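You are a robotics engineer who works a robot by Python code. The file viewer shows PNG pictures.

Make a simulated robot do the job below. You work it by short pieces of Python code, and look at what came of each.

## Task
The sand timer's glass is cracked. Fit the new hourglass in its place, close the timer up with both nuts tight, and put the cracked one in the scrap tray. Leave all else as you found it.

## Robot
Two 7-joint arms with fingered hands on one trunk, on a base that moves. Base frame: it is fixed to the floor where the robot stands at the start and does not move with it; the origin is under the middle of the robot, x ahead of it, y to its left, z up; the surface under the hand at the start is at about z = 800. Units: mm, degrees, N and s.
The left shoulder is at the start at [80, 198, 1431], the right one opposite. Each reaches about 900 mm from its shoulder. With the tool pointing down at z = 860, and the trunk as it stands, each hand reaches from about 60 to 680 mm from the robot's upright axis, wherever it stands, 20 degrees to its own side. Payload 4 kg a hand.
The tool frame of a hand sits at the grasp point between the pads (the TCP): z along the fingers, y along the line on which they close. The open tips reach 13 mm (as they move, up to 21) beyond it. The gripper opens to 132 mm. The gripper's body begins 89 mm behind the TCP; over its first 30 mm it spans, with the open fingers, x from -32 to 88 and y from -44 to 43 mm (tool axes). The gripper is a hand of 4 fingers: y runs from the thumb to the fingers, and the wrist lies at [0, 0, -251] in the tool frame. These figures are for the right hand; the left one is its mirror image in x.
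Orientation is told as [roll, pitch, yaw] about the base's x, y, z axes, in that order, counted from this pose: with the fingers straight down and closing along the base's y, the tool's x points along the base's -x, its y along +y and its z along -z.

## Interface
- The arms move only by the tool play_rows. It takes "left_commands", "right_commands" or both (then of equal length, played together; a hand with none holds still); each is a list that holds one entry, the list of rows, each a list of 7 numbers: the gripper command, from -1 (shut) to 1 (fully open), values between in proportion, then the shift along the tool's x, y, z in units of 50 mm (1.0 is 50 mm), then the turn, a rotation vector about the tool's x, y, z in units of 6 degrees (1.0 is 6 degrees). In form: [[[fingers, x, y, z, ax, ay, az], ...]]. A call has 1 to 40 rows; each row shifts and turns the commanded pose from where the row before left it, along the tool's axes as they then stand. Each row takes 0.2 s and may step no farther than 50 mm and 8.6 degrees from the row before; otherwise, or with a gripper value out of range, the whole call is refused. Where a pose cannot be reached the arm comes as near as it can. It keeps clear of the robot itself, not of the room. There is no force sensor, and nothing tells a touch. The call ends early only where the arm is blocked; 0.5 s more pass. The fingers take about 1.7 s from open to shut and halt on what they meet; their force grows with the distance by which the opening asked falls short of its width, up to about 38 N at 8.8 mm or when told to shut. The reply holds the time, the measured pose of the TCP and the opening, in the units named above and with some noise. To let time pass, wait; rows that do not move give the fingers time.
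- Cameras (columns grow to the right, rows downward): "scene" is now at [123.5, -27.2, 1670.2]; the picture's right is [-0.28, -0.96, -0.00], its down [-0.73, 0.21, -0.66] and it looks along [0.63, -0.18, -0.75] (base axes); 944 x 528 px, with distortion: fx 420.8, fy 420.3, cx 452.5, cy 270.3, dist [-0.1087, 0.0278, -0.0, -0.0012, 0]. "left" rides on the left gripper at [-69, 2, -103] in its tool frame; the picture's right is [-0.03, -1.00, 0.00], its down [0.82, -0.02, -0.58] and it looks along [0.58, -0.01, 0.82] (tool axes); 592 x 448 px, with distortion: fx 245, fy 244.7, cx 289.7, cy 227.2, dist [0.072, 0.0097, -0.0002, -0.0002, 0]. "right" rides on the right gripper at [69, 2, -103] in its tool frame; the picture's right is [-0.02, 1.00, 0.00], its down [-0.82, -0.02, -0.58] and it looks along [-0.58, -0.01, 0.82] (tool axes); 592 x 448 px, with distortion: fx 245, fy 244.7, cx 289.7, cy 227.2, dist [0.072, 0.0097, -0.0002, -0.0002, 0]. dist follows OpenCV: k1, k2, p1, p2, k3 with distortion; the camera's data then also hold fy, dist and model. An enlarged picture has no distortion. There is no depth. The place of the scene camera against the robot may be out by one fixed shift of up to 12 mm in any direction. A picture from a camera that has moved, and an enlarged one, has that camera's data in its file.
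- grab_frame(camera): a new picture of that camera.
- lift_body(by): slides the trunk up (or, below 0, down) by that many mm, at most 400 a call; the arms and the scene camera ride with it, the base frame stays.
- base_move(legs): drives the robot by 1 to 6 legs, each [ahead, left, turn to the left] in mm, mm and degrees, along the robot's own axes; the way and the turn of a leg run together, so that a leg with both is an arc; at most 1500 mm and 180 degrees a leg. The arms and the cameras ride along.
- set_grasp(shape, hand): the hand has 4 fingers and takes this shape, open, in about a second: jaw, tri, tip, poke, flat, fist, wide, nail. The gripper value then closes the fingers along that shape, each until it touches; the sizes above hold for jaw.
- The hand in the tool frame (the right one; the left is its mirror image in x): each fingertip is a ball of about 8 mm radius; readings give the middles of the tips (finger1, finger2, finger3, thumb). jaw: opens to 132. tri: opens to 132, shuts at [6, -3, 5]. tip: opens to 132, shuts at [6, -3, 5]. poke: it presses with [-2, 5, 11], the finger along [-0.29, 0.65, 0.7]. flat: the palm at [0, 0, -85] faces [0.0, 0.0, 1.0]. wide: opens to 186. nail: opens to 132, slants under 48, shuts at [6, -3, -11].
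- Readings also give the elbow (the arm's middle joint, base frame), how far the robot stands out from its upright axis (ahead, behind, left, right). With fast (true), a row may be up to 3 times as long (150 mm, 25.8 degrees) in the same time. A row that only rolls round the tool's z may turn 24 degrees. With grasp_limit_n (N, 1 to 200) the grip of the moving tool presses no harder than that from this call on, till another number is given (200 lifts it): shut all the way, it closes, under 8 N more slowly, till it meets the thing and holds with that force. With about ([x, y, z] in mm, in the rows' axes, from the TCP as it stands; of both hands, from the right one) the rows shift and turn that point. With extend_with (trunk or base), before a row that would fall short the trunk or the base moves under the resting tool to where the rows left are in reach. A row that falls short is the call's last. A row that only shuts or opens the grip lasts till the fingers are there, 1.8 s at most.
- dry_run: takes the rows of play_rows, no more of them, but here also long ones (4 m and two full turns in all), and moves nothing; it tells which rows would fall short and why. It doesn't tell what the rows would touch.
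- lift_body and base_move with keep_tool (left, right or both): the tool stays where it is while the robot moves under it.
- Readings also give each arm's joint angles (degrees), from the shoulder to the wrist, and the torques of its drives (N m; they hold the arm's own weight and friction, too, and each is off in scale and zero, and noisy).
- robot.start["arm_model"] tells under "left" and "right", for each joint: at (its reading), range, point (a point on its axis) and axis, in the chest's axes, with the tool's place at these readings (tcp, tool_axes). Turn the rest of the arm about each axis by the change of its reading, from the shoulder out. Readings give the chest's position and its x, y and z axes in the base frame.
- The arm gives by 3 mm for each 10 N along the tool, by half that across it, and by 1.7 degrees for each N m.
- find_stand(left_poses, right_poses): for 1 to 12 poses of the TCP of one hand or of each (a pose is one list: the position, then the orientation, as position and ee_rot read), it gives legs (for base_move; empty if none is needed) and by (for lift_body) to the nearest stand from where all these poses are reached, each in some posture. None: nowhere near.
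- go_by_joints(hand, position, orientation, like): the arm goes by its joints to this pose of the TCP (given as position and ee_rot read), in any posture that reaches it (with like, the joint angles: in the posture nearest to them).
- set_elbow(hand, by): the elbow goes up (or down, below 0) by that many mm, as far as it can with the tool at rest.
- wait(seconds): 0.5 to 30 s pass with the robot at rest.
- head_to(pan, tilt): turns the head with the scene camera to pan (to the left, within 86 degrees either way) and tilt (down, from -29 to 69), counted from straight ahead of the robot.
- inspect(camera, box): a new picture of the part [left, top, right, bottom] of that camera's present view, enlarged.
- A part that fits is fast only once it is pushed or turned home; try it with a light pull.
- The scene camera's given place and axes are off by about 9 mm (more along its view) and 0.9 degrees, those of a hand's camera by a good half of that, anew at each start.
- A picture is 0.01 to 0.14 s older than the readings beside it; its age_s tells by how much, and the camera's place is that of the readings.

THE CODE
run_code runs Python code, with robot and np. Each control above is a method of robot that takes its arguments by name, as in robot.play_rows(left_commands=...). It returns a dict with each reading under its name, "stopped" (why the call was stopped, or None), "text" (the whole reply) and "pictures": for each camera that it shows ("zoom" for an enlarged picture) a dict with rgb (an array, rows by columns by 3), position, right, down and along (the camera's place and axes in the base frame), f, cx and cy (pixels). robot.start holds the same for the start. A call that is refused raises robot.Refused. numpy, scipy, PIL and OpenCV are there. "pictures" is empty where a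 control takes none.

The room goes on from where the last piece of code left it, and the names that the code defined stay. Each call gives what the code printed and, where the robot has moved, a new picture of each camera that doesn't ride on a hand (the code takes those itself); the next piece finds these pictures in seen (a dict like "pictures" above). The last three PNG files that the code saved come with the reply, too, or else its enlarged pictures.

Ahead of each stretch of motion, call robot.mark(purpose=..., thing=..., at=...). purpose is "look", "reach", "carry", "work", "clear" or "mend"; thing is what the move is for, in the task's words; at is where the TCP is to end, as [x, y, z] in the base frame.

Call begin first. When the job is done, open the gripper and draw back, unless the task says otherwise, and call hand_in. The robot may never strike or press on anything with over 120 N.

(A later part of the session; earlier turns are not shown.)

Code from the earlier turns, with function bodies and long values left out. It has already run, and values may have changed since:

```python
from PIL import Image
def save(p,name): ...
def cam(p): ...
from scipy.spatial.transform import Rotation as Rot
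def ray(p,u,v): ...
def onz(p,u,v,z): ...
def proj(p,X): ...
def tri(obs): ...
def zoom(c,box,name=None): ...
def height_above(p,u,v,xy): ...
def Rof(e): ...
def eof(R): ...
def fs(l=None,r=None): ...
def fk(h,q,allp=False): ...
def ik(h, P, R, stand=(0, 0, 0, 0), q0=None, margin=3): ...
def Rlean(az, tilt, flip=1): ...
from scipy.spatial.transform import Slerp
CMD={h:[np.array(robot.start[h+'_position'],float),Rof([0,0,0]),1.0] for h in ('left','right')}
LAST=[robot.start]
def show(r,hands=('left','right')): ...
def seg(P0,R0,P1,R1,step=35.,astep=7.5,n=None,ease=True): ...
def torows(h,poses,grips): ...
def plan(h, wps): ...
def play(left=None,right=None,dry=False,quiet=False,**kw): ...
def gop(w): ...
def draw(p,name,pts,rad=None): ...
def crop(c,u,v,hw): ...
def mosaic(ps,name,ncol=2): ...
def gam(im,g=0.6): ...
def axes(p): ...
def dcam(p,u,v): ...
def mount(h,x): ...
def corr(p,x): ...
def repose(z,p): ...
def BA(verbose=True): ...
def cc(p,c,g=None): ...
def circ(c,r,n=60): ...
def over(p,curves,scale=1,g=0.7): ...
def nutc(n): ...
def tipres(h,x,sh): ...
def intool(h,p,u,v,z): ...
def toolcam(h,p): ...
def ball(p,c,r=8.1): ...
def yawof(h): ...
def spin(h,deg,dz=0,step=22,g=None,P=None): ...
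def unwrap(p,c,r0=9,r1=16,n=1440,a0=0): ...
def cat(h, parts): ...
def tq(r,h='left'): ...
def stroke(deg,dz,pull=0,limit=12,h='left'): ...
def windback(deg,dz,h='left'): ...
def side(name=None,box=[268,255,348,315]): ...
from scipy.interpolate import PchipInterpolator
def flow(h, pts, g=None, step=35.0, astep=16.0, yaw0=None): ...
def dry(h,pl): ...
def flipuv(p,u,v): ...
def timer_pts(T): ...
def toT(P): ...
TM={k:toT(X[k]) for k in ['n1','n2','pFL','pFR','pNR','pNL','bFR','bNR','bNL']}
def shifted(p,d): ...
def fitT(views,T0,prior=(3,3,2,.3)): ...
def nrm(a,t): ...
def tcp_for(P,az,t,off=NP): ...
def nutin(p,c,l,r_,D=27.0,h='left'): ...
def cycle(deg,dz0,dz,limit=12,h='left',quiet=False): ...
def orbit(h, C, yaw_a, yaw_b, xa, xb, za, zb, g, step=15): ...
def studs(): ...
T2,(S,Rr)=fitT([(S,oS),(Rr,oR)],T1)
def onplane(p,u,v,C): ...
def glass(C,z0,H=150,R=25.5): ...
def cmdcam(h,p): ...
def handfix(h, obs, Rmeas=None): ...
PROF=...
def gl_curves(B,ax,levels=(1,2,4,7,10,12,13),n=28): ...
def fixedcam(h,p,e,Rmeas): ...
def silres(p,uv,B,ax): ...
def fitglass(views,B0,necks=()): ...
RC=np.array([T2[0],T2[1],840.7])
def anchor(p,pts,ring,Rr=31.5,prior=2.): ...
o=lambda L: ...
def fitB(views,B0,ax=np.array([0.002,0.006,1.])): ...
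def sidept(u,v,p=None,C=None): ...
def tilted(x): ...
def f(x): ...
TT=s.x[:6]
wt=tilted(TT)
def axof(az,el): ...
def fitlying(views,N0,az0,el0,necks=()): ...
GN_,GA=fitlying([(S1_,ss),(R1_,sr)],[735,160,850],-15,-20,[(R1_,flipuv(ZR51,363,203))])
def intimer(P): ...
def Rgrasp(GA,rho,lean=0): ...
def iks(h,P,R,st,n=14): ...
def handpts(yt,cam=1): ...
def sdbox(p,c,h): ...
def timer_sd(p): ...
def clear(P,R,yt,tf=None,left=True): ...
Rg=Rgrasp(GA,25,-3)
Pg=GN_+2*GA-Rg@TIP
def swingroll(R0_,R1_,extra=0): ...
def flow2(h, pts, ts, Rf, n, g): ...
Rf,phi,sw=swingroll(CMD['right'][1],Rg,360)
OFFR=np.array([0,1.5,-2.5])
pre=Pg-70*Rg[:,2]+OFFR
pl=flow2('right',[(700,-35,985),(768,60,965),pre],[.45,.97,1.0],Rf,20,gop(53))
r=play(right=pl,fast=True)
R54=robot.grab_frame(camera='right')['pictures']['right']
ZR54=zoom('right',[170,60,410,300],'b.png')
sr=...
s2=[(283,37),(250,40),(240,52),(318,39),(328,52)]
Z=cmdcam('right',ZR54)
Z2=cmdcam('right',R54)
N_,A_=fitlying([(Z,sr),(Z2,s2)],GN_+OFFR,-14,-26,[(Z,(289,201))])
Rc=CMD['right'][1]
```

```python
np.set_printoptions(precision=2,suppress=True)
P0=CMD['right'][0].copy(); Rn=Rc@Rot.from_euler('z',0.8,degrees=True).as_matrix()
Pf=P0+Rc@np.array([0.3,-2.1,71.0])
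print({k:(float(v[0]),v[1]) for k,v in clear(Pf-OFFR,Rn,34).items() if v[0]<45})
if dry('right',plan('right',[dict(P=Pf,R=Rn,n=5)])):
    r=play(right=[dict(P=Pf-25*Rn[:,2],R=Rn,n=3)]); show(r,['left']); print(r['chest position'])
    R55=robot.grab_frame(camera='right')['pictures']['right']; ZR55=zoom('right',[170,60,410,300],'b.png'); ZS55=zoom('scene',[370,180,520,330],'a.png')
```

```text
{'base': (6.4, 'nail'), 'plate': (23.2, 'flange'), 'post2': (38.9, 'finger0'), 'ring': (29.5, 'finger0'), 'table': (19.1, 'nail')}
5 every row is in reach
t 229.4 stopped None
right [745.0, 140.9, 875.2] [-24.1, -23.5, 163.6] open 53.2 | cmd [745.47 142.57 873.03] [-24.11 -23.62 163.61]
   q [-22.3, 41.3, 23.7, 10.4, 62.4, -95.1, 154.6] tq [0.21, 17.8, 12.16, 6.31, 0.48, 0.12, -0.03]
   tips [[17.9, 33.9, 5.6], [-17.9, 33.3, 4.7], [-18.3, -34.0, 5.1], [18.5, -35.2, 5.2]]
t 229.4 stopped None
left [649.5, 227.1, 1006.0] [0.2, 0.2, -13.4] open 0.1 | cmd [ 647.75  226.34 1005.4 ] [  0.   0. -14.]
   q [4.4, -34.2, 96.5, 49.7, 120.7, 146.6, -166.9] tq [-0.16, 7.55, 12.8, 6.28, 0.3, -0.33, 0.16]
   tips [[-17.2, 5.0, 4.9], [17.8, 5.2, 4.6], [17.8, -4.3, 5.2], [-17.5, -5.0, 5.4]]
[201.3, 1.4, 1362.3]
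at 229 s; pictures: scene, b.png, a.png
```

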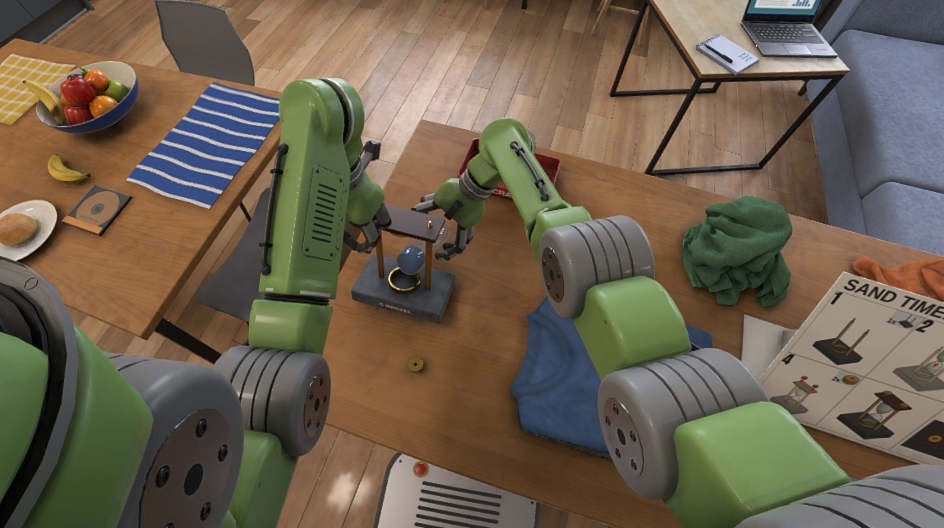

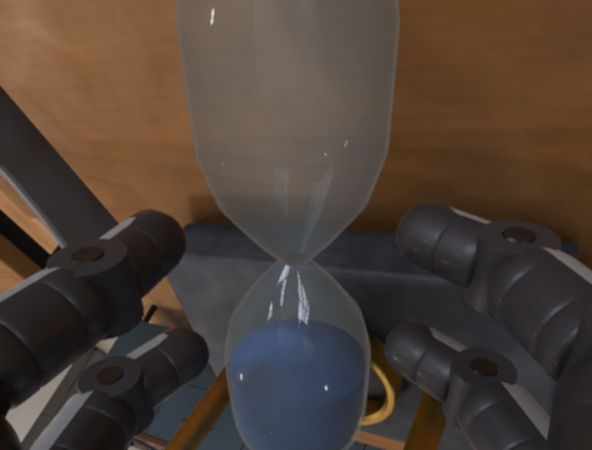

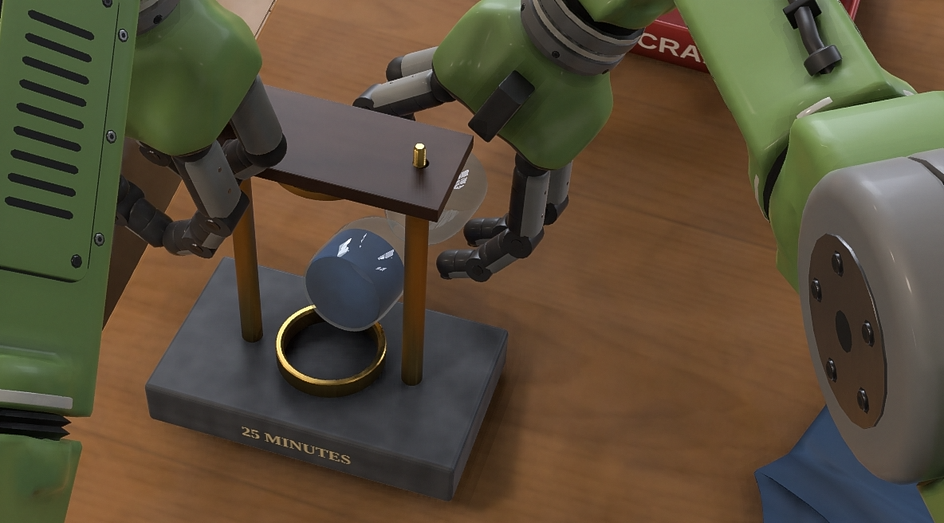

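```python
Zb=cmdcam('right',ZR55); Q,e_=tri([(Z,289,201),(Zb,295,260)]); print(Rn.T@(Q-CMD['right'][0]),e_)
sr=[(177,0),(182,70),(195,155),(220,207),(276,257),(400,0),(398,70),(388,150),(365,203),(313,256),(276,264),(245,297),(229,330),(226,370),(233,420),(313,263),(345,292),(365,325),(371,365),(365,420)]
N2_,A2_=fitlying([(Zb,sr)],N_,-14,-26,[(Zb,(295,260))]); print(Rn.T@(N2_-CMD['right'][0]),np.round(Rn.T@A2_*100,1))
r=play(right=[dict(P=Pf,n=3)]); show(r,['left'])
ZR56=zoom('right',[170,100,410,340],'b.png'); ZS56=zoom('scene',[380,200,480,300],'a.png')
```

```text
[ 0.7   0.06 25.46] [0.17, 0.17]
neck [737.74 156.89 849.44] az,el [-16.17 -24.95] rms 0.9697018334333823
[-1.05  0.16 28.63] [100.    0.6   2.3]
t 230.5 stopped None
right [739.8, 154.5, 853.0] [-24.1, -23.5, 163.6] open 53.2 | cmd [739.58 154.95 852.12] [-24.11 -23.62 163.61]
   q [-23.8, 47.1, 13.7, 10.5, 60.8, -89.5, 151.2] tq [-0.19, 18.65, 12.23, 6.09, 0.45, 0.09, -0.1]
   tips [[17.9, 33.9, 5.6], [-17.9, 33.3, 4.7], [-18.3, -34.0, 5.1], [18.5, -35.2, 5.2]]
t 230.5 stopped None
left [649.6, 227.1, 1006.1] [0.2, 0.2, -13.5] open 0.1 | cmd [ 647.75  226.34 1005.4 ] [  0.   0. -14.]
   q [4.4, -34.2, 96.5, 49.8, 120.6, 146.7, -167.0] tq [-0.03, 7.45, 12.75, 6.79, 0.3, -0.38, 0.12]
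   tips [[-17.2, 5.0, 4.9], [17.8, 5.2, 4.6], [17.8, -4.3, 5.2], [-17.5, -5.0, 5.4]]
at 230 s; pictures: scene, b.png, a.png
```

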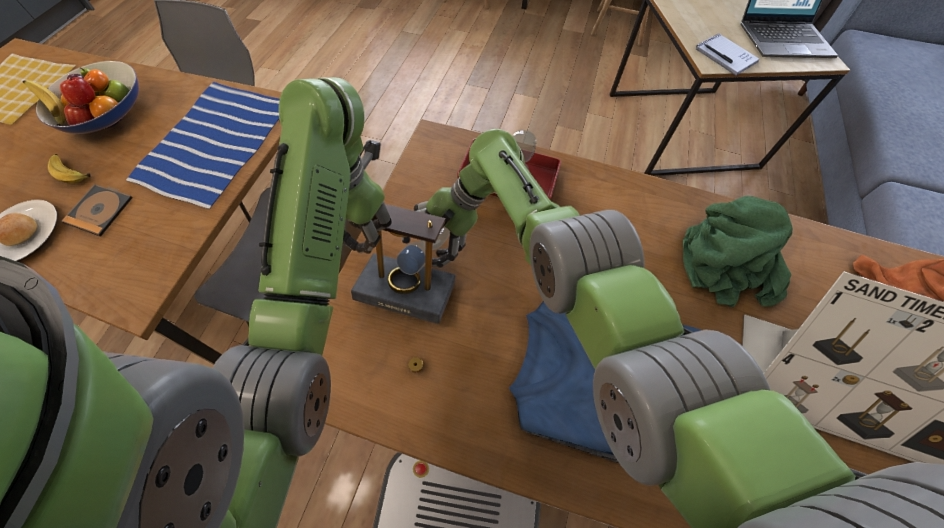

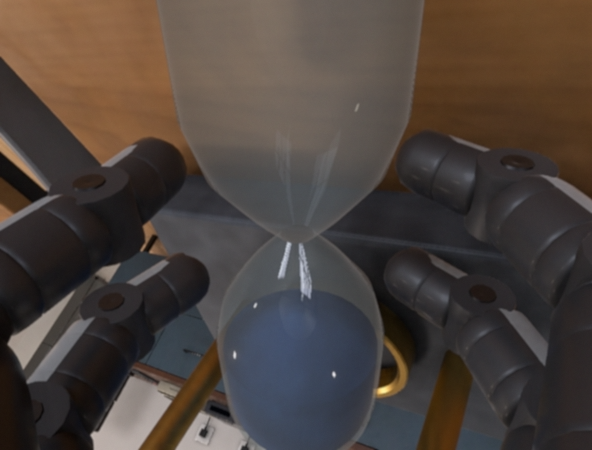

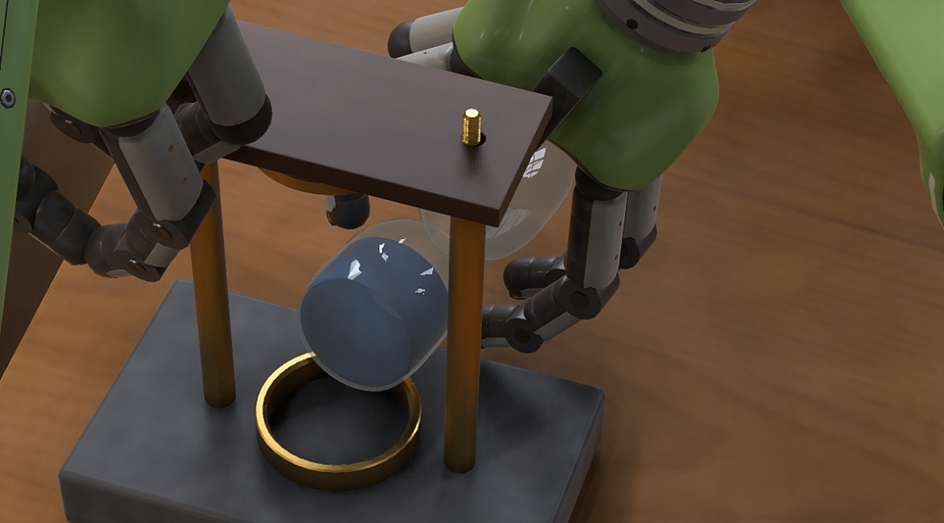

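```python
Zc_=cmdcam('right',ZR56)
sr=[(158,0),(168,70),(182,130),(212,185),(278,234),(423,0),(418,70),(410,120),(382,180),(318,232),(275,241),(240,275),(222,312),(217,350),(225,405),(320,240),(355,268),(377,300),(384,345),(375,405)]
N3_,A3_=fitlying([(Zc_,sr)],N_,-16,-25,[(Zc_,(298,236))]); print(Rn.T@(N3_-CMD['right'][0]),np.round(Rn.T@A3_*100,1))
r=play(right=[dict(g=-1,n=1)],grasp_limit_n=14)
ZR57=zoom('right',[170,100,410,340],'b.png'); ZS57=zoom('scene',[380,200,480,300],'a.png')
```

```text
neck [738.29 154.9  851.03] az,el [-16.01 -25.37] rms 1.1723023733178672
[-0.69  0.98  1.19] [100.    0.7   3. ]
t 231.8 stopped None
right [739.9, 154.3, 852.6] [-24.1, -23.4, 163.7] open 37.1 | cmd [739.58 154.95 852.12] [-24.11 -23.62 163.61]
   q [-23.8, 46.9, 13.8, 10.5, 60.8, -89.5, 151.2] tq [-0.14, 18.66, 12.5, 6.03, 0.56, 0.08, -0.06]
   tips [[17.9, 25.4, 4.5], [-18.0, 25.5, 4.4], [-18.5, -26.2, 5.2], [17.7, -26.6, 5.6]]
at 232 s; pictures: scene, b.png, a.png
```

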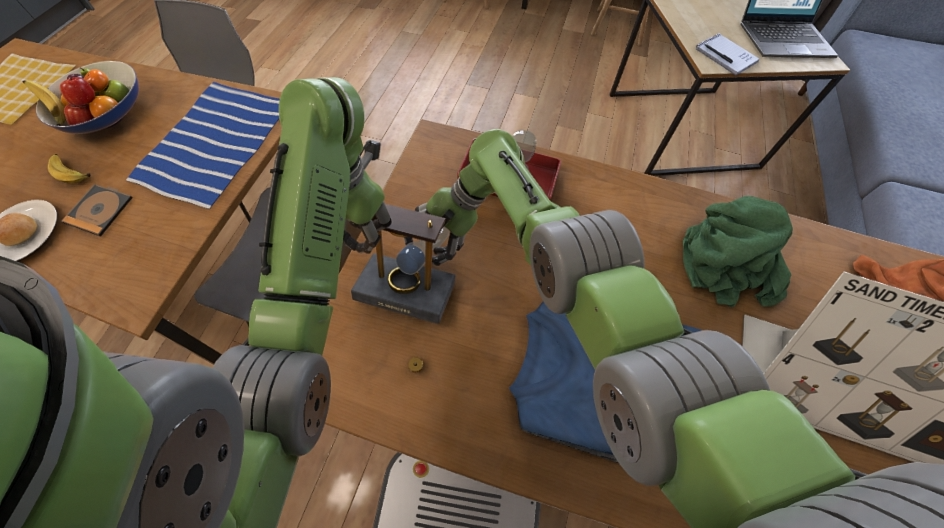

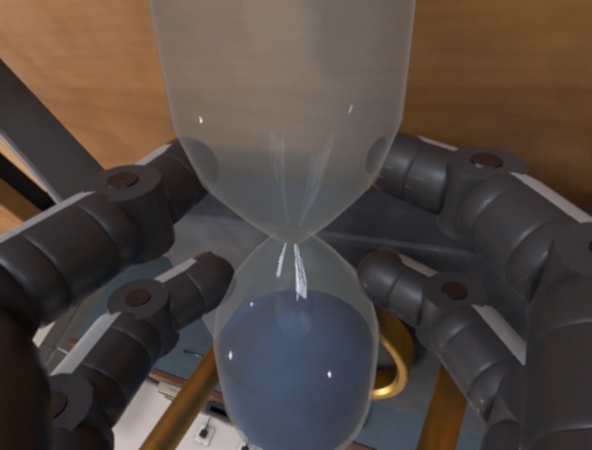

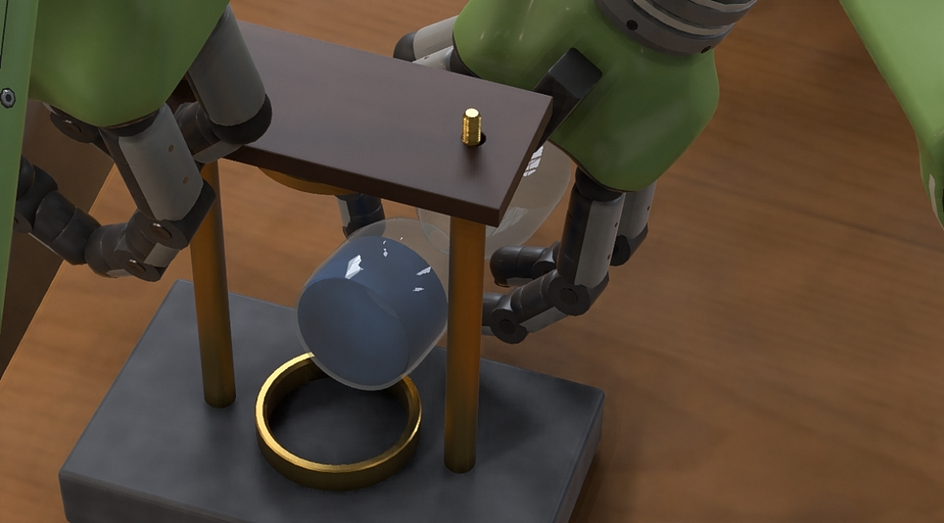

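```python
GT=np.array([-0.7,0,1.5]); AT=np.array([1,0.007,0.03]); AT/=np.linalg.norm(AT)   # neck and axis in the right tool
def gclear(P,R,tf=None):
    best={}
    for h_,r_ in PROF[1:-1]:
        c=P+R@(GT+(h_-75)*AT); ax=R@AT; a_=np.cross(ax,[0.1,1,0.2]); a_/=np.linalg.norm(a_); b_=np.cross(ax,a_)
        for t in np.linspace(0,2*np.pi,12,endpoint=False):
            Q=c+r_*(np.cos(t)*a_+np.sin(t)*b_); d=timer_sd((tf or intimer)(Q)); d['table']=Q[2]-799.8
            for k,v in d.items(): best[k]=min(best.get(k,1e9),v)
    return best
def Rside(az,lean=0):
    a_=np.radians(az); l=np.radians(lean); zt=np.array([np.cos(a_)*np.cos(l),np.sin(a_)*np.cos(l),-np.sin(l)]); xt=np.array([0,0,1.])-zt[2]*zt; xt/=np.linalg.norm(xt); return np.stack([xt,np.cross(zt,xt),zt],1)
P0=CMD['right'][0].copy(); R0_=CMD['right'][1].copy()
def rollR(d): return Rot.from_rotvec(R0_[:,0]*np.radians(d)).as_matrix()@R0_
sgn=1 if (rollR(10)[:,2][1]>R0_[:,2][1]) else -1
Rend=Rside(86,-1.7); Rm=rollR(sgn*32)
def between(A,B,t): return A@Rot.from_rotvec(Rot.from_matrix(A.T@B).as_rotvec()*t).as_matrix()
keys=[(P0+[5,0,13],rollR(sgn*4)),(P0+[28,-6,32],rollR(sgn*18)),(P0+[44,-40,52],Rm),(np.array([775,55,915.]),between(Rm,Rend,.22)),(np.array([750,5,920.]),between(Rm,Rend,.65)),(np.array([735,-10,918.]),Rend)]
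def through(h,keys,step=25,astep=7.5,g=None,slow0=0):
    P0,R0_,g0=CMD[h]; Ps=np.array([P0]+[k[0] for k in keys]); Rs=[R0_]+[k[1] for k in keys]
    c=[max(np.linalg.norm(Ps[i+1]-Ps[i])/step,np.degrees(Rot.from_matrix(Rs[i].T@Rs[i+1]).magnitude())/astep,0.8) for i in range(len(keys))]; c[0]+=slow0
    T=np.r_[0,np.cumsum(c)]; n=int(np.ceil(T[-1]))+1; w_=np.ones(n); w_[0]=w_[-1]=.5; t=np.minimum(np.cumsum(w_)/w_.sum()*T[-1],T[-1])
    Pp=PchipInterpolator(T,Ps,axis=0)(t); Rr=Slerp(T,Rot.from_matrix(np.array(Rs)))(t).as_matrix()
    return [(p,r_) for p,r_ in zip(Pp,Rr)],[g0 if g is None else g]*n
pl=through('right',keys,step=20,astep=7,slow0=1.5)
for P,R in pl[0]: print(np.round(P),'hand',{k:float(v[0]) for k,v in clear(P-OFFR,R,26).items() if v[0]<35},'glass',{k:round(float(v)) for k,v in gclear(P-OFFR,R).items() if v<25})
ok=dry('right',pl)
```

```text
[740. 155. 854.] hand {'base': 11.9, 'plate': 22.7, 'ring': 28.5, 'table': 23.9} glass {'base': -13, 'plate': 21, 'post1': 8, 'post2': 3, 'ring': 0, 'table': -57}
[742. 155. 860.] hand {'base': 17.1, 'plate': 22.8, 'ring': 30.1, 'table': 28.8} glass {'base': -15, 'plate': 19, 'post1': 5, 'post2': 4, 'ring': 0, 'table': -51}
[745. 155. 866.] hand {'base': 23.9, 'plate': 24.2, 'ring': 33.4, 'table': 34.8} glass {'base': -14, 'plate': 14, 'post1': 6, 'post2': 4, 'ring': 0, 'table': -45}
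[757. 153. 875.] hand {'plate': 33.3} glass {'base': -12, 'plate': 10, 'post1': 14, 'post2': 7, 'ring': 0, 'table': -35}
[769. 148. 885.] hand {} glass {'base': -11, 'plate': 13, 'post1': 24, 'post2': 16, 'ring': 0, 'table': -26}
[778. 134. 896.] hand {} glass {'base': -10, 'plate': 17, 'post2': 20, 'ring': 6, 'table': -15}
[784. 116. 904.] hand {} glass {'base': -8, 'ring': 13, 'table': -7}
[783.  99. 908.] hand {} glass {'base': 5, 'table': -13}
[780.  82. 911.] hand {} glass {'base': 15, 'plate': 17, 'table': -19}
[778.  66. 914.] hand {} glass {'base': 19, 'plate': 7, 'table': -25}
[775.  54. 915.] hand {} glass {'base': 20, 'plate': 12, 'post2': 24, 'table': -30}
[772.  45. 916.] hand {} glass {'plate': 4, 'post2': 22, 'table': -34}
[769.  36. 917.] hand {} glass {'plate': -3, 'post2': 18, 'table': -36}
[765.  29. 918.] hand {} glass {'plate': -1, 'post2': 7, 'table': -37}
[761.  22. 919.] hand {} glass {'plate': 13, 'post2': -3, 'table': -35}
[758.  16. 919.] hand {} glass {'post2': 0, 'table': -32}
[754.  11. 920.] hand {} glass {'post2': 5, 'table': -27}
[751.   6. 920.] hand {} glass {'post2': 9, 'table': -19}
[748.   3. 920.] hand {} glass {'post2': 9, 'table': -10}
[746.  -0. 920.] hand {} glass {'post2': 6, 'table': 1}
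[743.  -4. 920.] hand {} glass {'post2': 2, 'table': 14}
[741.  -6. 919.] hand {} glass {'post2': -3}
[738.  -8. 919.] hand {} glass {'post2': 1}
[736. -10. 918.] hand {} glass {'post2': 9}
[735. -10. 918.] hand {} glass {'base': 22, 'post2': 13}
25 every row is in reach
at 232 s; pictures: scene
```

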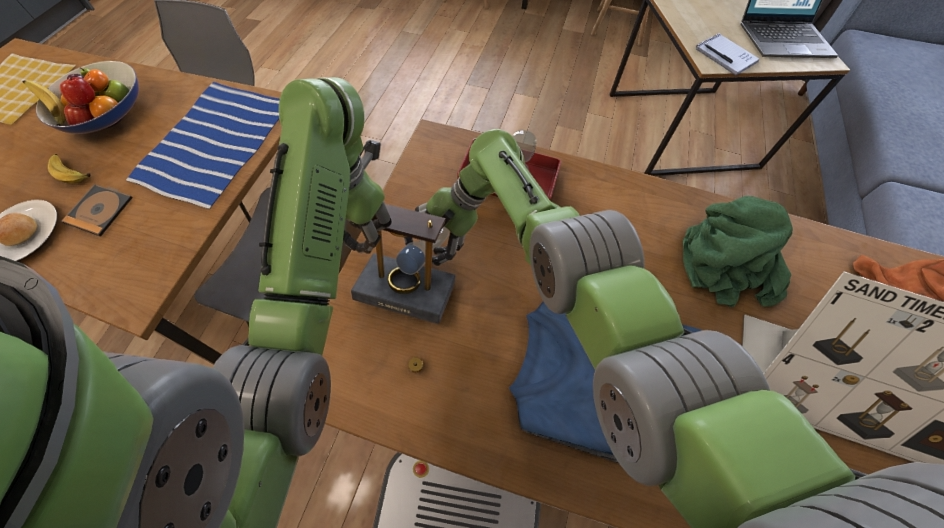

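```python
def gclear(P,R,tf=None):
    best={}
    for r_,h_ in PROF[1:-1]:
        c=P+R@(GT+(h_-75)*AT); ax=R@AT; a_=np.cross(ax,[0.1,1,0.2]); a_/=np.linalg.norm(a_); b_=np.cross(ax,a_)
        for t in np.linspace(0,2*np.pi,16,endpoint=False):
            Q=c+r_*(np.cos(t)*a_+np.sin(t)*b_); d=timer_sd((tf or intimer)(Q)); d['table']=Q[2]-799.8
            for k,v in d.items(): best[k]=min(best.get(k,1e9),v)
    return best
for P,R in [(P0,R0_)]+pl[0]: print(np.round(P),'glass',{k:round(float(v)) for k,v in gclear(P-OFFR,R).items() if v<30})
```

```text
[740. 155. 852.] glass {'base': 16, 'post1': 23, 'post2': 17, 'ring': 7, 'table': 0}
[740. 155. 854.] glass {'base': 18, 'post1': 23, 'post2': 17, 'ring': 9, 'table': 2}
[742. 155. 860.] glass {'base': 23, 'post1': 23, 'post2': 17, 'ring': 15, 'table': 8}
[745. 155. 866.] glass {'post1': 23, 'post2': 18, 'ring': 22, 'table': 14}
[757. 153. 875.] glass {'post1': 29, 'post2': 22, 'table': 24}
[769. 148. 885.] glass {'post2': 27}
[778. 134. 896.] glass {'post2': 28}
[784. 116. 904.] glass {'plate': 27}
[783.  99. 908.] glass {'plate': 28}
[780.  82. 911.] glass {}
[778.  66. 914.] glass {}
[775.  54. 915.] glass {}
[772.  45. 916.] glass {}
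[769.  36. 917.] glass {}
[765.  29. 918.] glass {}
[761.  22. 919.] glass {}
[758.  16. 919.] glass {}
[754.  11. 920.] glass {}
[751.   6. 920.] glass {}
[748.   3. 920.] glass {}
[746.  -0. 920.] glass {}
[743.  -4. 920.] glass {}
[741.  -6. 919.] glass {}
[738.  -8. 919.] glass {}
[736. -10. 918.] glass {}
[735. -10. 918.] glass {}
at 232 s; pictures: none, as the robot has not moved
```

```python
robot.mark(purpose='mend',thing='new hourglass',at=[735,-10,918])
rest=(pl[0][3:],pl[1][3:])
r=play(right=(pl[0][:3],pl[1][:3])); show(r,['left'])
ZR58=zoom('right',[170,100,410,340]); ZS58=zoom('scene',[380,200,480,300]); mosaic([ZR58['rgb'],ZS58['rgb'][50:500,150:742]],'a.png')
```

```text
t 232.9 stopped None
right [744.4, 155.6, 866.7] [-29.4, -23.6, 163.7] open 37.7 | cmd [745.35 154.9  866.27] [-29.18 -23.62 163.61]
   q [-22.3, 37.0, 22.5, 17.5, 65.6, -92.8, 153.7] tq [0.21, 19.02, 12.63, 6.55, 0.95, 0.3, -0.13]
   tips [[17.9, 25.4, 4.5], [-17.3, 25.6, 4.8], [-18.7, -24.5, 3.9], [17.7, -26.6, 5.6]]
t 232.9 stopped None
left [649.6, 227.0, 1006.0] [0.2, 0.2, -13.5] open 0.1 | cmd [ 647.75  226.34 1005.4 ] [  0.   0. -14.]
   q [4.4, -34.1, 96.4, 49.9, 120.4, 147.0, -167.2] tq [-0.22, 7.73, 13.01, 6.48, 0.33, -0.29, 0.15]
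   tips [[-17.2, 5.0, 4.9], [17.8, 5.2, 4.6], [17.8, -4.3, 5.2], [-17.5, -5.0, 5.4]]
at 233 s; pictures: scene, a.png
```

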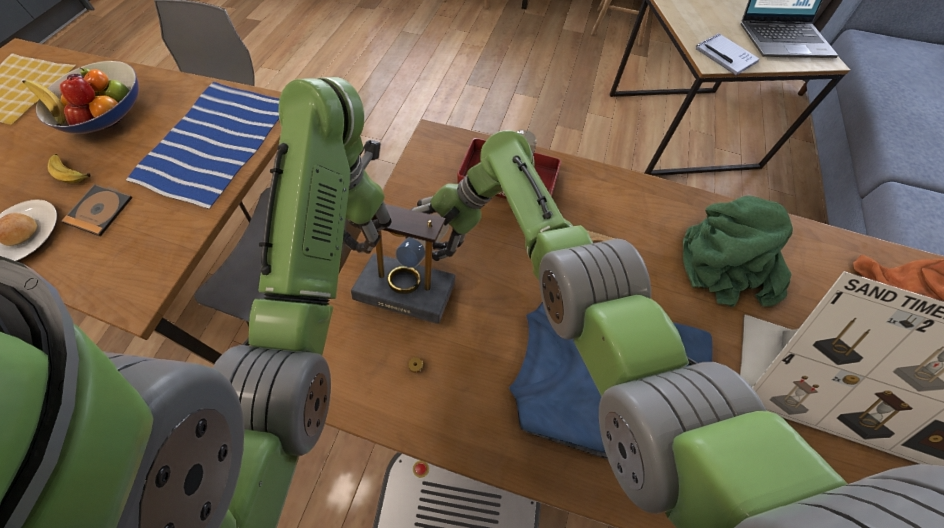

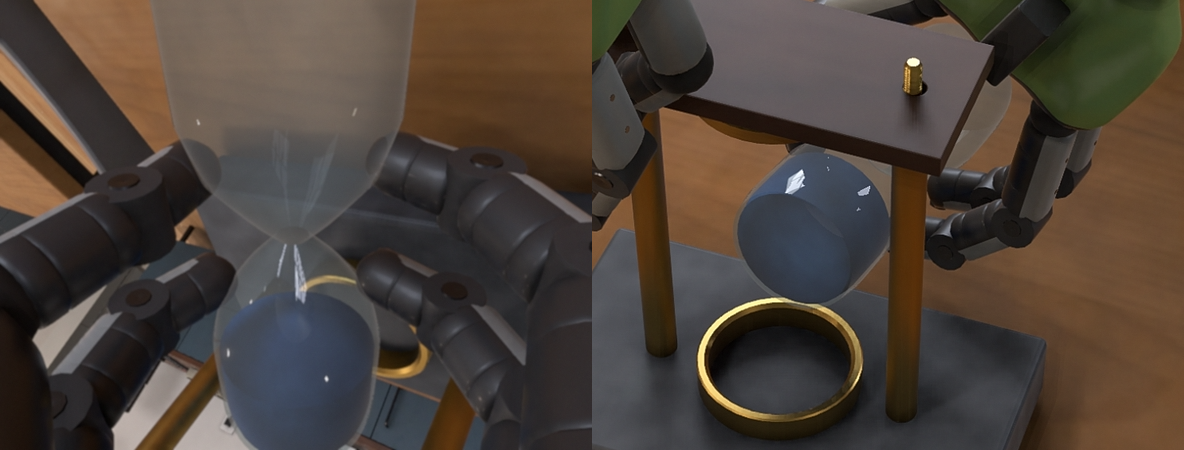

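```python
if dry('right',rest):
    r=play(right=rest); show(r,['left']); print(r['chest position'])
    R59=robot.grab_frame(camera='right')['pictures']['right']; Image.fromarray(gam(R59['rgb'][::-1,::-1],0.8)).save('b.png'); ZS59=zoom('scene',[340,180,560,345],'a.png')
```

```text
22 every row is in reach
t 238.4 stopped None
right [734.3, -10.9, 918.8] [-178.7, 88.3, 87.4] open 37.6 | cmd [735. -10. 918.] [-180.    88.3   86. ]
   q [8.3, 25.1, 6.1, 30.1, 128.4, -116.4, 10.3] tq [-0.2, 13.56, 10.04, 5.77, 1.3, 0.23, 0.06]
   tips [[17.9, 25.4, 4.5], [-17.6, 25.4, 4.1], [-18.7, -24.5, 3.9], [17.7, -26.6, 5.6]]
t 238.4 stopped None
left [649.7, 226.6, 1006.0] [0.3, 0.2, -13.4] open 0.1 | cmd [ 647.75  226.34 1005.4 ] [  0.   0. -14.]
   q [4.4, -33.8, 95.2, 50.5, 121.0, 146.1, -166.5] tq [-0.16, 7.41, 13.14, 6.47, 0.52, -0.11, 0.06]
   tips [[-17.2, 5.0, 4.9], [17.8, 5.2, 4.6], [17.8, -4.3, 5.2], [-17.5, -5.0, 5.4]]
[201.5, -0.7, 1368.2]
at 238 s; pictures: scene, b.png, a.png
```

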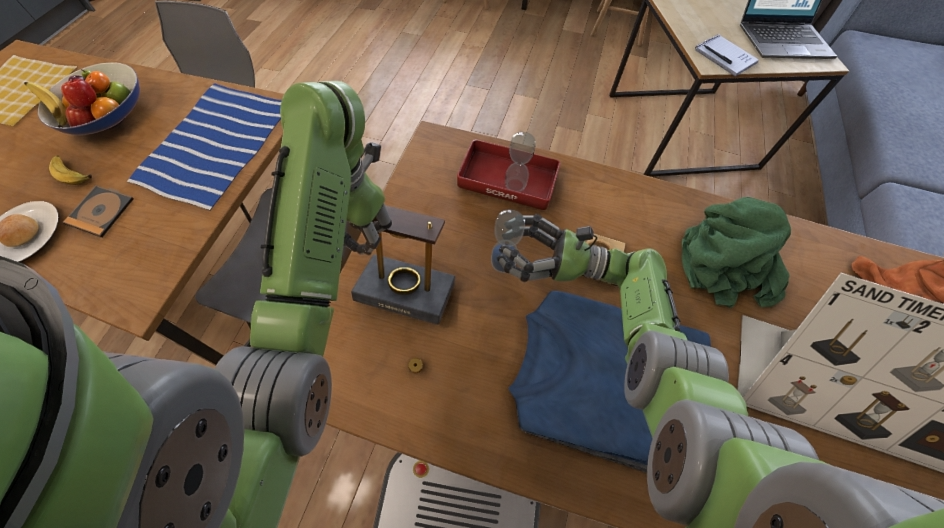

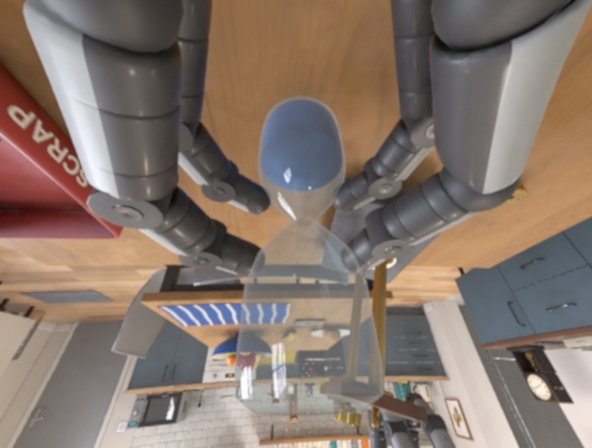

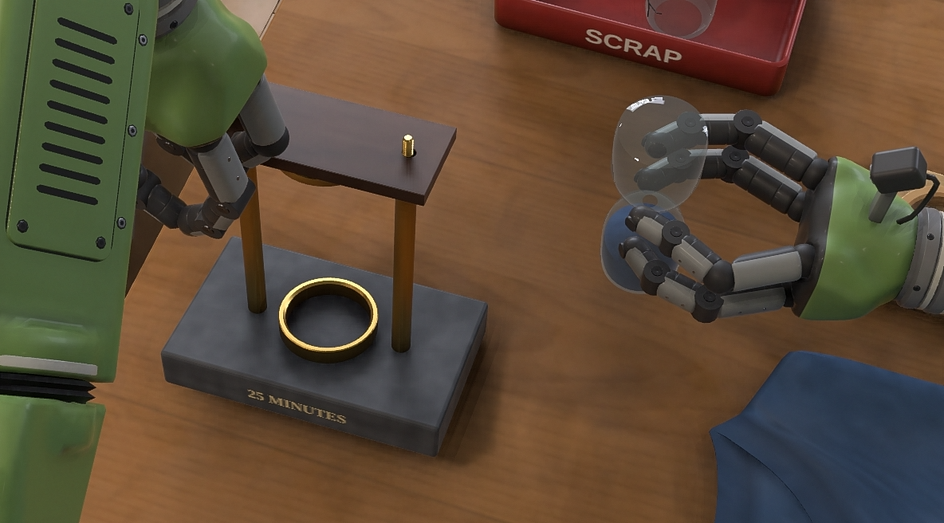

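```python
def edge(th): 
    x=TT.copy(); x[3]=th; return tilted(x)([-28.5,50,990.2])
def downpath():
    P0=CMD['left'][0]; R=CMD['left'][1]; po=[]
    for th in [14.7,13.5,12,10.3,8.6,7,5.5,4.2,3,2,1.2,0.6,0.1,-0.4,-1.0,-2.5]:
        po.append((P0+edge(th)-edge(TT[3]),R))
    return po,[-1]*len(po)
pl=downpath(); print(pl[0][-1][0]); dry('left',pl)
for lift in (-62,-7): print(ik('left',pl[0][-1][0],pl[0][-1][1],(202,0,0,lift),q0=[4,-40,88,60,120,145,-165],margin=1))
```

```text
[587.   233.8  986.62]
16 every row is in reach
(array([   6.59,  -49.35,   91.68,   69.22,  121.67,  145.64, -168.88]), np.float64(5.893529748439562e-05))
(array([   6.6 ,  -45.22,   79.97,   71.36,  129.66,  134.88, -160.89]), np.float64(0.00010930932012352328))
at 238 s; pictures: scene
```

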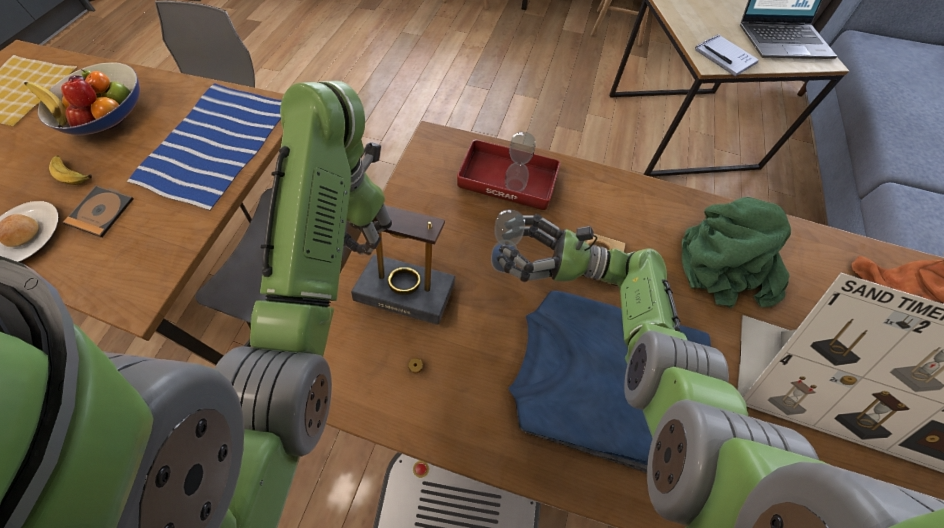

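```python
print(CMD)
from PIL import Image
r=robot.grab_frame(camera='scene')
Image.fromarray(r['pictures']['scene']['rgb']).save('s.png')
print(r['text'])
r=robot.grab_frame(camera='left')
Image.fromarray(r['pictures']['left']['rgb']).save('l.png')
r=robot.grab_frame(camera='right')
Image.fromarray(r['pictures']['right']['rgb']).save('r.png')
```

```text
{'left': [array([ 647.75,  226.34, 1005.4 ]), array([[-0.97,  0.24,  0.  ],
       [ 0.24,  0.97,  0.  ],
       [ 0.  ,  0.  , -1.  ]]), -1], 'right': [array([735., -10., 918.]), array([[-0.  ,  1.  ,  0.07],
       [-0.03, -0.07,  1.  ],
       [ 1.  ,  0.  ,  0.03]]), -1]}
taken
at 238 s; pictures: s.png, l.png, r.png
```

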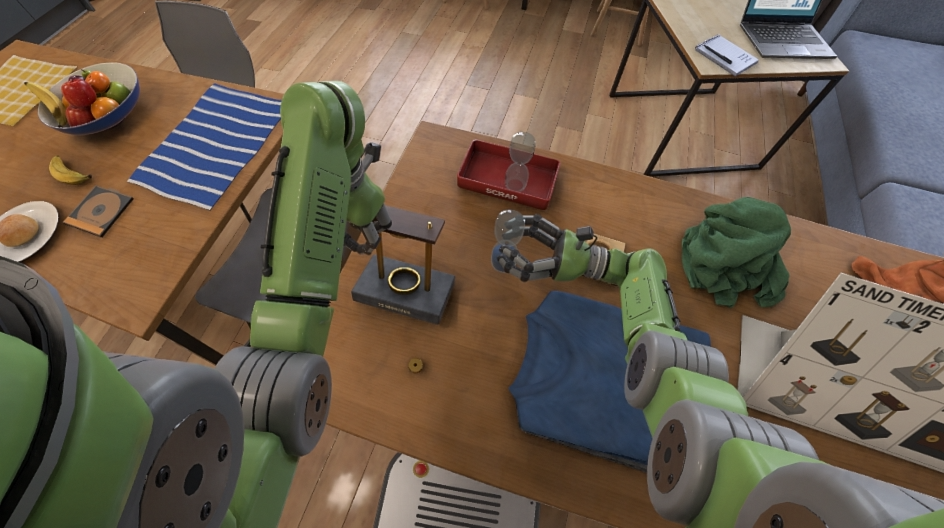

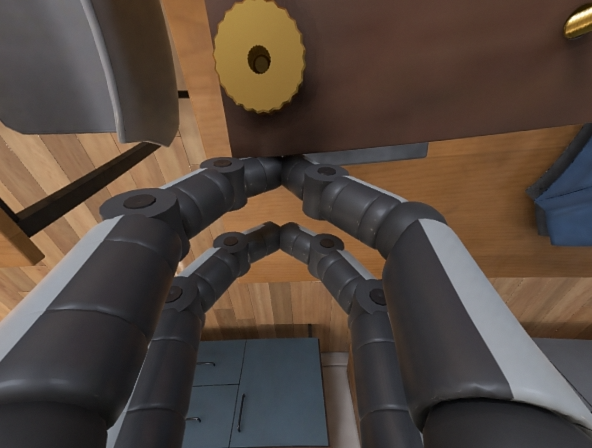

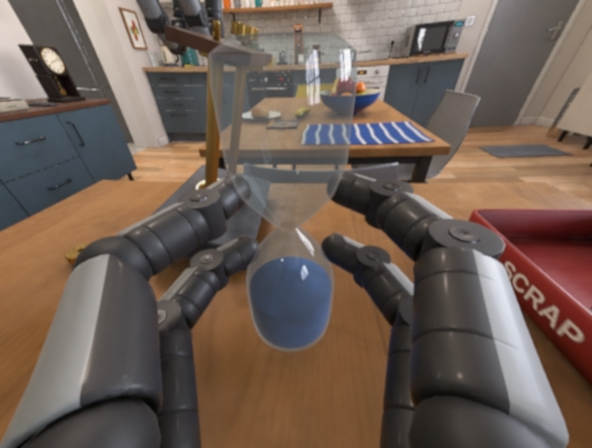

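```python
print(PROF, RC)
print(LAST[0]['text'])
pl=downpath()
for p in pl[0]: print(p[0])
```

```text
[(0, 0), (23, 0), (26, 4), (26, 20), (25.7, 35), (21.7, 53.5), (14, 65), (4.5, 75), (14, 85), (21.7, 96.5), (25.7, 115), (26, 130), (26, 146), (23, 150), (0, 150)] [642.65 178.88 840.7 ]
time_s: 238.4
left_position: [649.7, 226.6, 1006.0]
left_ee_rot: [0.3, 0.2, -13.4]
left_opening: 0.1
left_shape: tri
left_fingertips: [[-17.2, 5.0, 4.9], [17.8, 5.2, 4.6], [17.8, -4.3, 5.2], [-17.5, -5.0, 5.4]]
left_joint angles: [4.4, -33.8, 95.2, 50.5, 121.0, 146.1, -166.5]
left_joint torques: [-0.16, 7.41, 13.14, 6.47, 0.52, -0.11, 0.06]
left_elbow: [350.6, 204.7, 1178.1]
right_position: [734.3, -10.9, 918.8]
right_ee_rot: [-178.7, 88.3, 87.4]
right_opening: 37.6
right_shape: jaw
right_fingertips: [[17.9, 25.4, 4.5], [-17.6, 25.4, 4.1], [-18.7, -24.5, 3.9], [17.7, -26.6, 5.6]]
right_joint angles: [8.3, 25.1, 6.1, 30.1, 128.4, -116.4, 10.3]
right_joint torques: [-0.2, 13.56, 10.04, 5.77, 1.3, 0.23, 0.06]
right_elbow: [465.0, -223.2, 1087.7]
right joints allow a turn about the tool's z of: [170.0, -180.0]
trunk travel left (down, up): [-778.0, 62.0]
robot x, y, heading: [202.2, -0.1, -0.1]
stands out: [594.0, 275.0, 283.0, 315.0]
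chest position: [201.5, -0.7, 1368.2]
chest axes: [[1.0, -0.0013, -0.0016], [0.0013, 1.0, -0.0001], [0.0016, 0.0001, 1.0]]
head pan, tilt: [10.0, 62.1]
[ 645.77  226.58 1005.1 ]
[ 641.52  227.11 1004.4 ]
[ 636.22  227.76 1003.39]
[ 630.25  228.49 1002.08]
[ 624.33  229.22 1000.59]
[618.79 229.9  999.03]
[613.64 230.53 997.43]
[609.21 231.07 995.93]
[605.16 231.57 994.45]
[601.8  231.98 993.16]
[599.13 232.31 992.08]
[597.14 232.55 991.25]
[595.49 232.76 990.54]
[593.84 232.96 989.82]
[591.88 233.2  988.93]
[587.   233.8  986.62]
at 238 s; pictures: none, as the robot has not moved
```

```python
pl=downpath()
robot.mark(purpose='mend',thing='sand timer (let it down onto its base)',at=[float(x) for x in pl[0][-1][0]])
r=play(left=pl)
pL=robot.grab_frame(camera='left')['pictures']['left']; save(pL,'l.png')
pR=robot.grab_frame(camera='right')['pictures']['right']; save(pR,'r.png')
pS=zoom('scene',[330,170,490,340],'s.png')
print(r['text'])
```

```text
t 242.1 stopped None
left [590.3, 233.8, 988.3] [0.2, 0.2, -13.6] open 0.1 | cmd [587.   233.8  986.62] [  0.   0. -14.]
   q [6.6, -48.8, 91.9, 69.3, 120.0, 147.4, -170.0] tq [0.05, 4.33, 11.96, 6.14, -0.04, 0.1, 0.12]
   tips [[-17.2, 5.0, 4.9], [17.8, 5.2, 4.6], [17.5, -4.8, 5.9], [-17.5, -5.0, 5.4]]
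time_s: 242.1
left_position: [590.3, 233.8, 988.3]
left_ee_rot: [0.2, 0.2, -13.6]
left_opening: 0.1
left_shape: tri
left_fingertips: [[-17.2, 5.0, 4.9], [17.8, 5.2, 4.6], [17.5, -4.8, 5.9], [-17.5, -5.0, 5.4]]
left_joint angles: [6.6, -48.8, 91.9, 69.3, 120.0, 147.4, -170.0]
left_joint torques: [0.05, 4.33, 11.96, 6.14, -0.04, 0.1, 0.12]
left_elbow: [295.8, 198.9, 1158.7]
right_position: [734.5, -11.1, 918.6]
right_ee_rot: [-176.6, 88.2, 89.3]
right_opening: 37.2
right_shape: jaw
right_fingertips: [[17.9, 25.4, 4.5], [-18.4, 25.0, 4.8], [-18.1, -24.2, 5.0], [17.7, -26.6, 5.6]]
right_joint angles: [8.3, 24.5, 7.2, 29.9, 128.4, -116.4, 10.5]
right_joint torques: [-0.29, 14.15, 10.14, 5.38, 1.3, 0.2, -0.04]
right_elbow: [468.1, -224.2, 1086.9]
left joints allow a turn about the tool's z of: [0.0, -350.0]
trunk travel left (down, up): [-778.0, 62.0]
robot x, y, heading: [202.2, -0.1, -0.1]
stands out: [594.0, 275.0, 289.0, 315.0]
chest position: [202.2, 0.5, 1365.3]
chest axes: [[1.0, -0.0014, -0.002], [0.0014, 1.0, 0.0], [0.002, 0.0, 1.0]]
head pan, tilt: [10.0, 62.1]
at 242 s; pictures: scene, l.png, r.png, s.png
```

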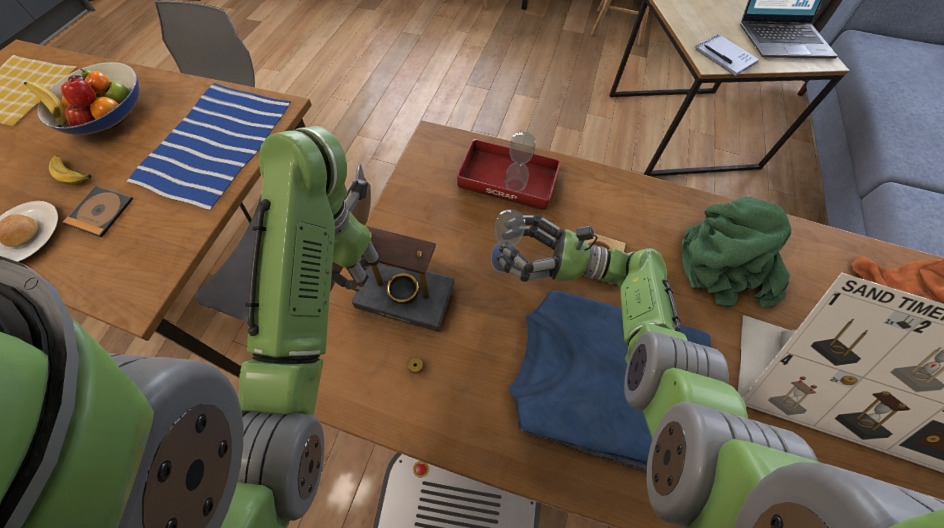

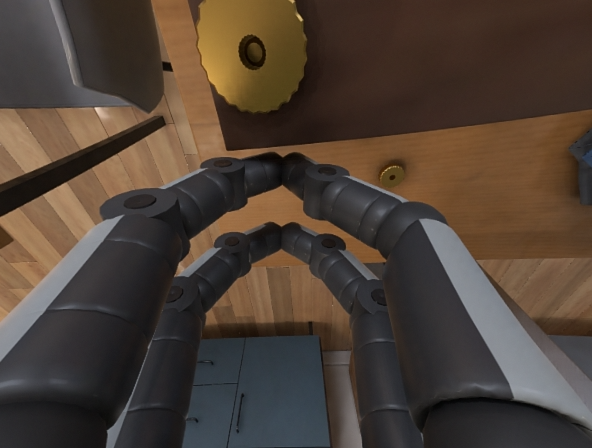

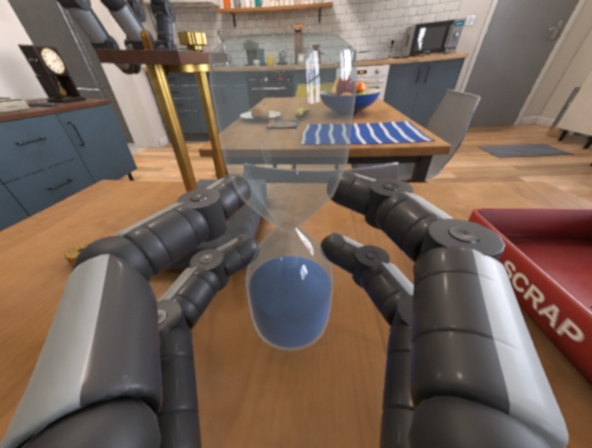

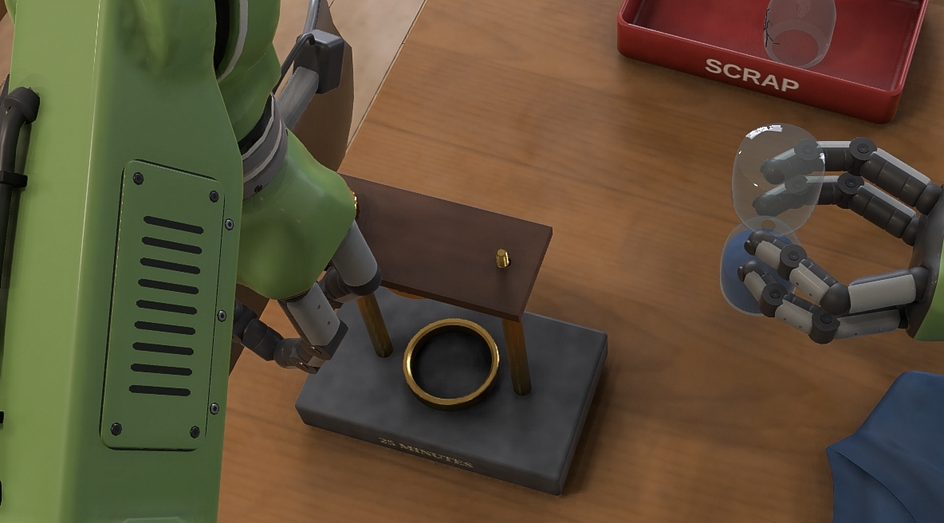

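```python
pS=cc(pS,'scene')
w=timer_pts(T2)
for k in TM: print(k,np.round(proj(pS,w(TM[k])),1))
a=zoom('left',[180,0,380,200]); b=zoom('right',[90,10,230,116])
c=zoom('scene',[400,235,460,280]); d=zoom('scene',[345,285,460,335])
mosaic([gam(a['rgb'],.7),gam(b['rgb'],.7)],'m.png')
save(gam(c['rgb'],.7),'c.png') if False else Image.fromarray(gam(c['rgb'],.7)).save('c.png')
Image.fromarray(gam(d['rgb'],.7)).save('d.png')
c=cc(c,'scene'); d=cc(d,'scene')
print(a['rgb'].shape,c['rgb'].shape,d['rgb'].shape)
for k in TM: print(k,np.round(proj(c,w(TM[k])),1),np.round(proj(d,w(TM[k])),1))
```

```text
n1 [328.7 208. ]
n2 [497.3 250.5]
pFL [324.  173.4]
pFR [547.6 228.9]
pNR [515.7 318.2]
pNL [283.7 257.8]
bFR [605.4 333.8]
bNR [556.2 481.7]
bNL [291.5 407.9]
t1 [329.9 210.9]
t2 [497.8 253.5]
bFL [354.  268.4]
f1 [382.2 351.9]
f2 [520.2 389. ]
(450, 592, 3) (523, 944, 3) (523, 944, 3)
n1 [-314.7   24.3] [ 146.4 -335.7]
n2 [329.4 187. ] [ 599.  -221.4]
pFL [-332.7 -107.6] [ 133.7 -428.4]
pFR [521.6 104.4] [ 734.1 -279.4]
pNR [399.7 445.6] [648.4 -39.7]
pNL [-486.9  214.9] [  25.4 -201.7]
bFR [742.6 505.1] [889.4   2.2]
bNR [ 554.5 1070.5] [757.2 399.5]
bNL [-457.2  788.4] [ 46.3 201.2]
t1 [-310.5   35.6] [ 149.4 -327.8]
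t2 [331.2 198.3] [ 600.3 -213.5]
bFL [-218.2  255.5] [ 214.2 -173.2]
f1 [-110.6  574.5] [289.8  50.9]
f2 [416.8 716.3] [660.4 150.6]
at 242 s; pictures: m.png, c.png, d.png
```

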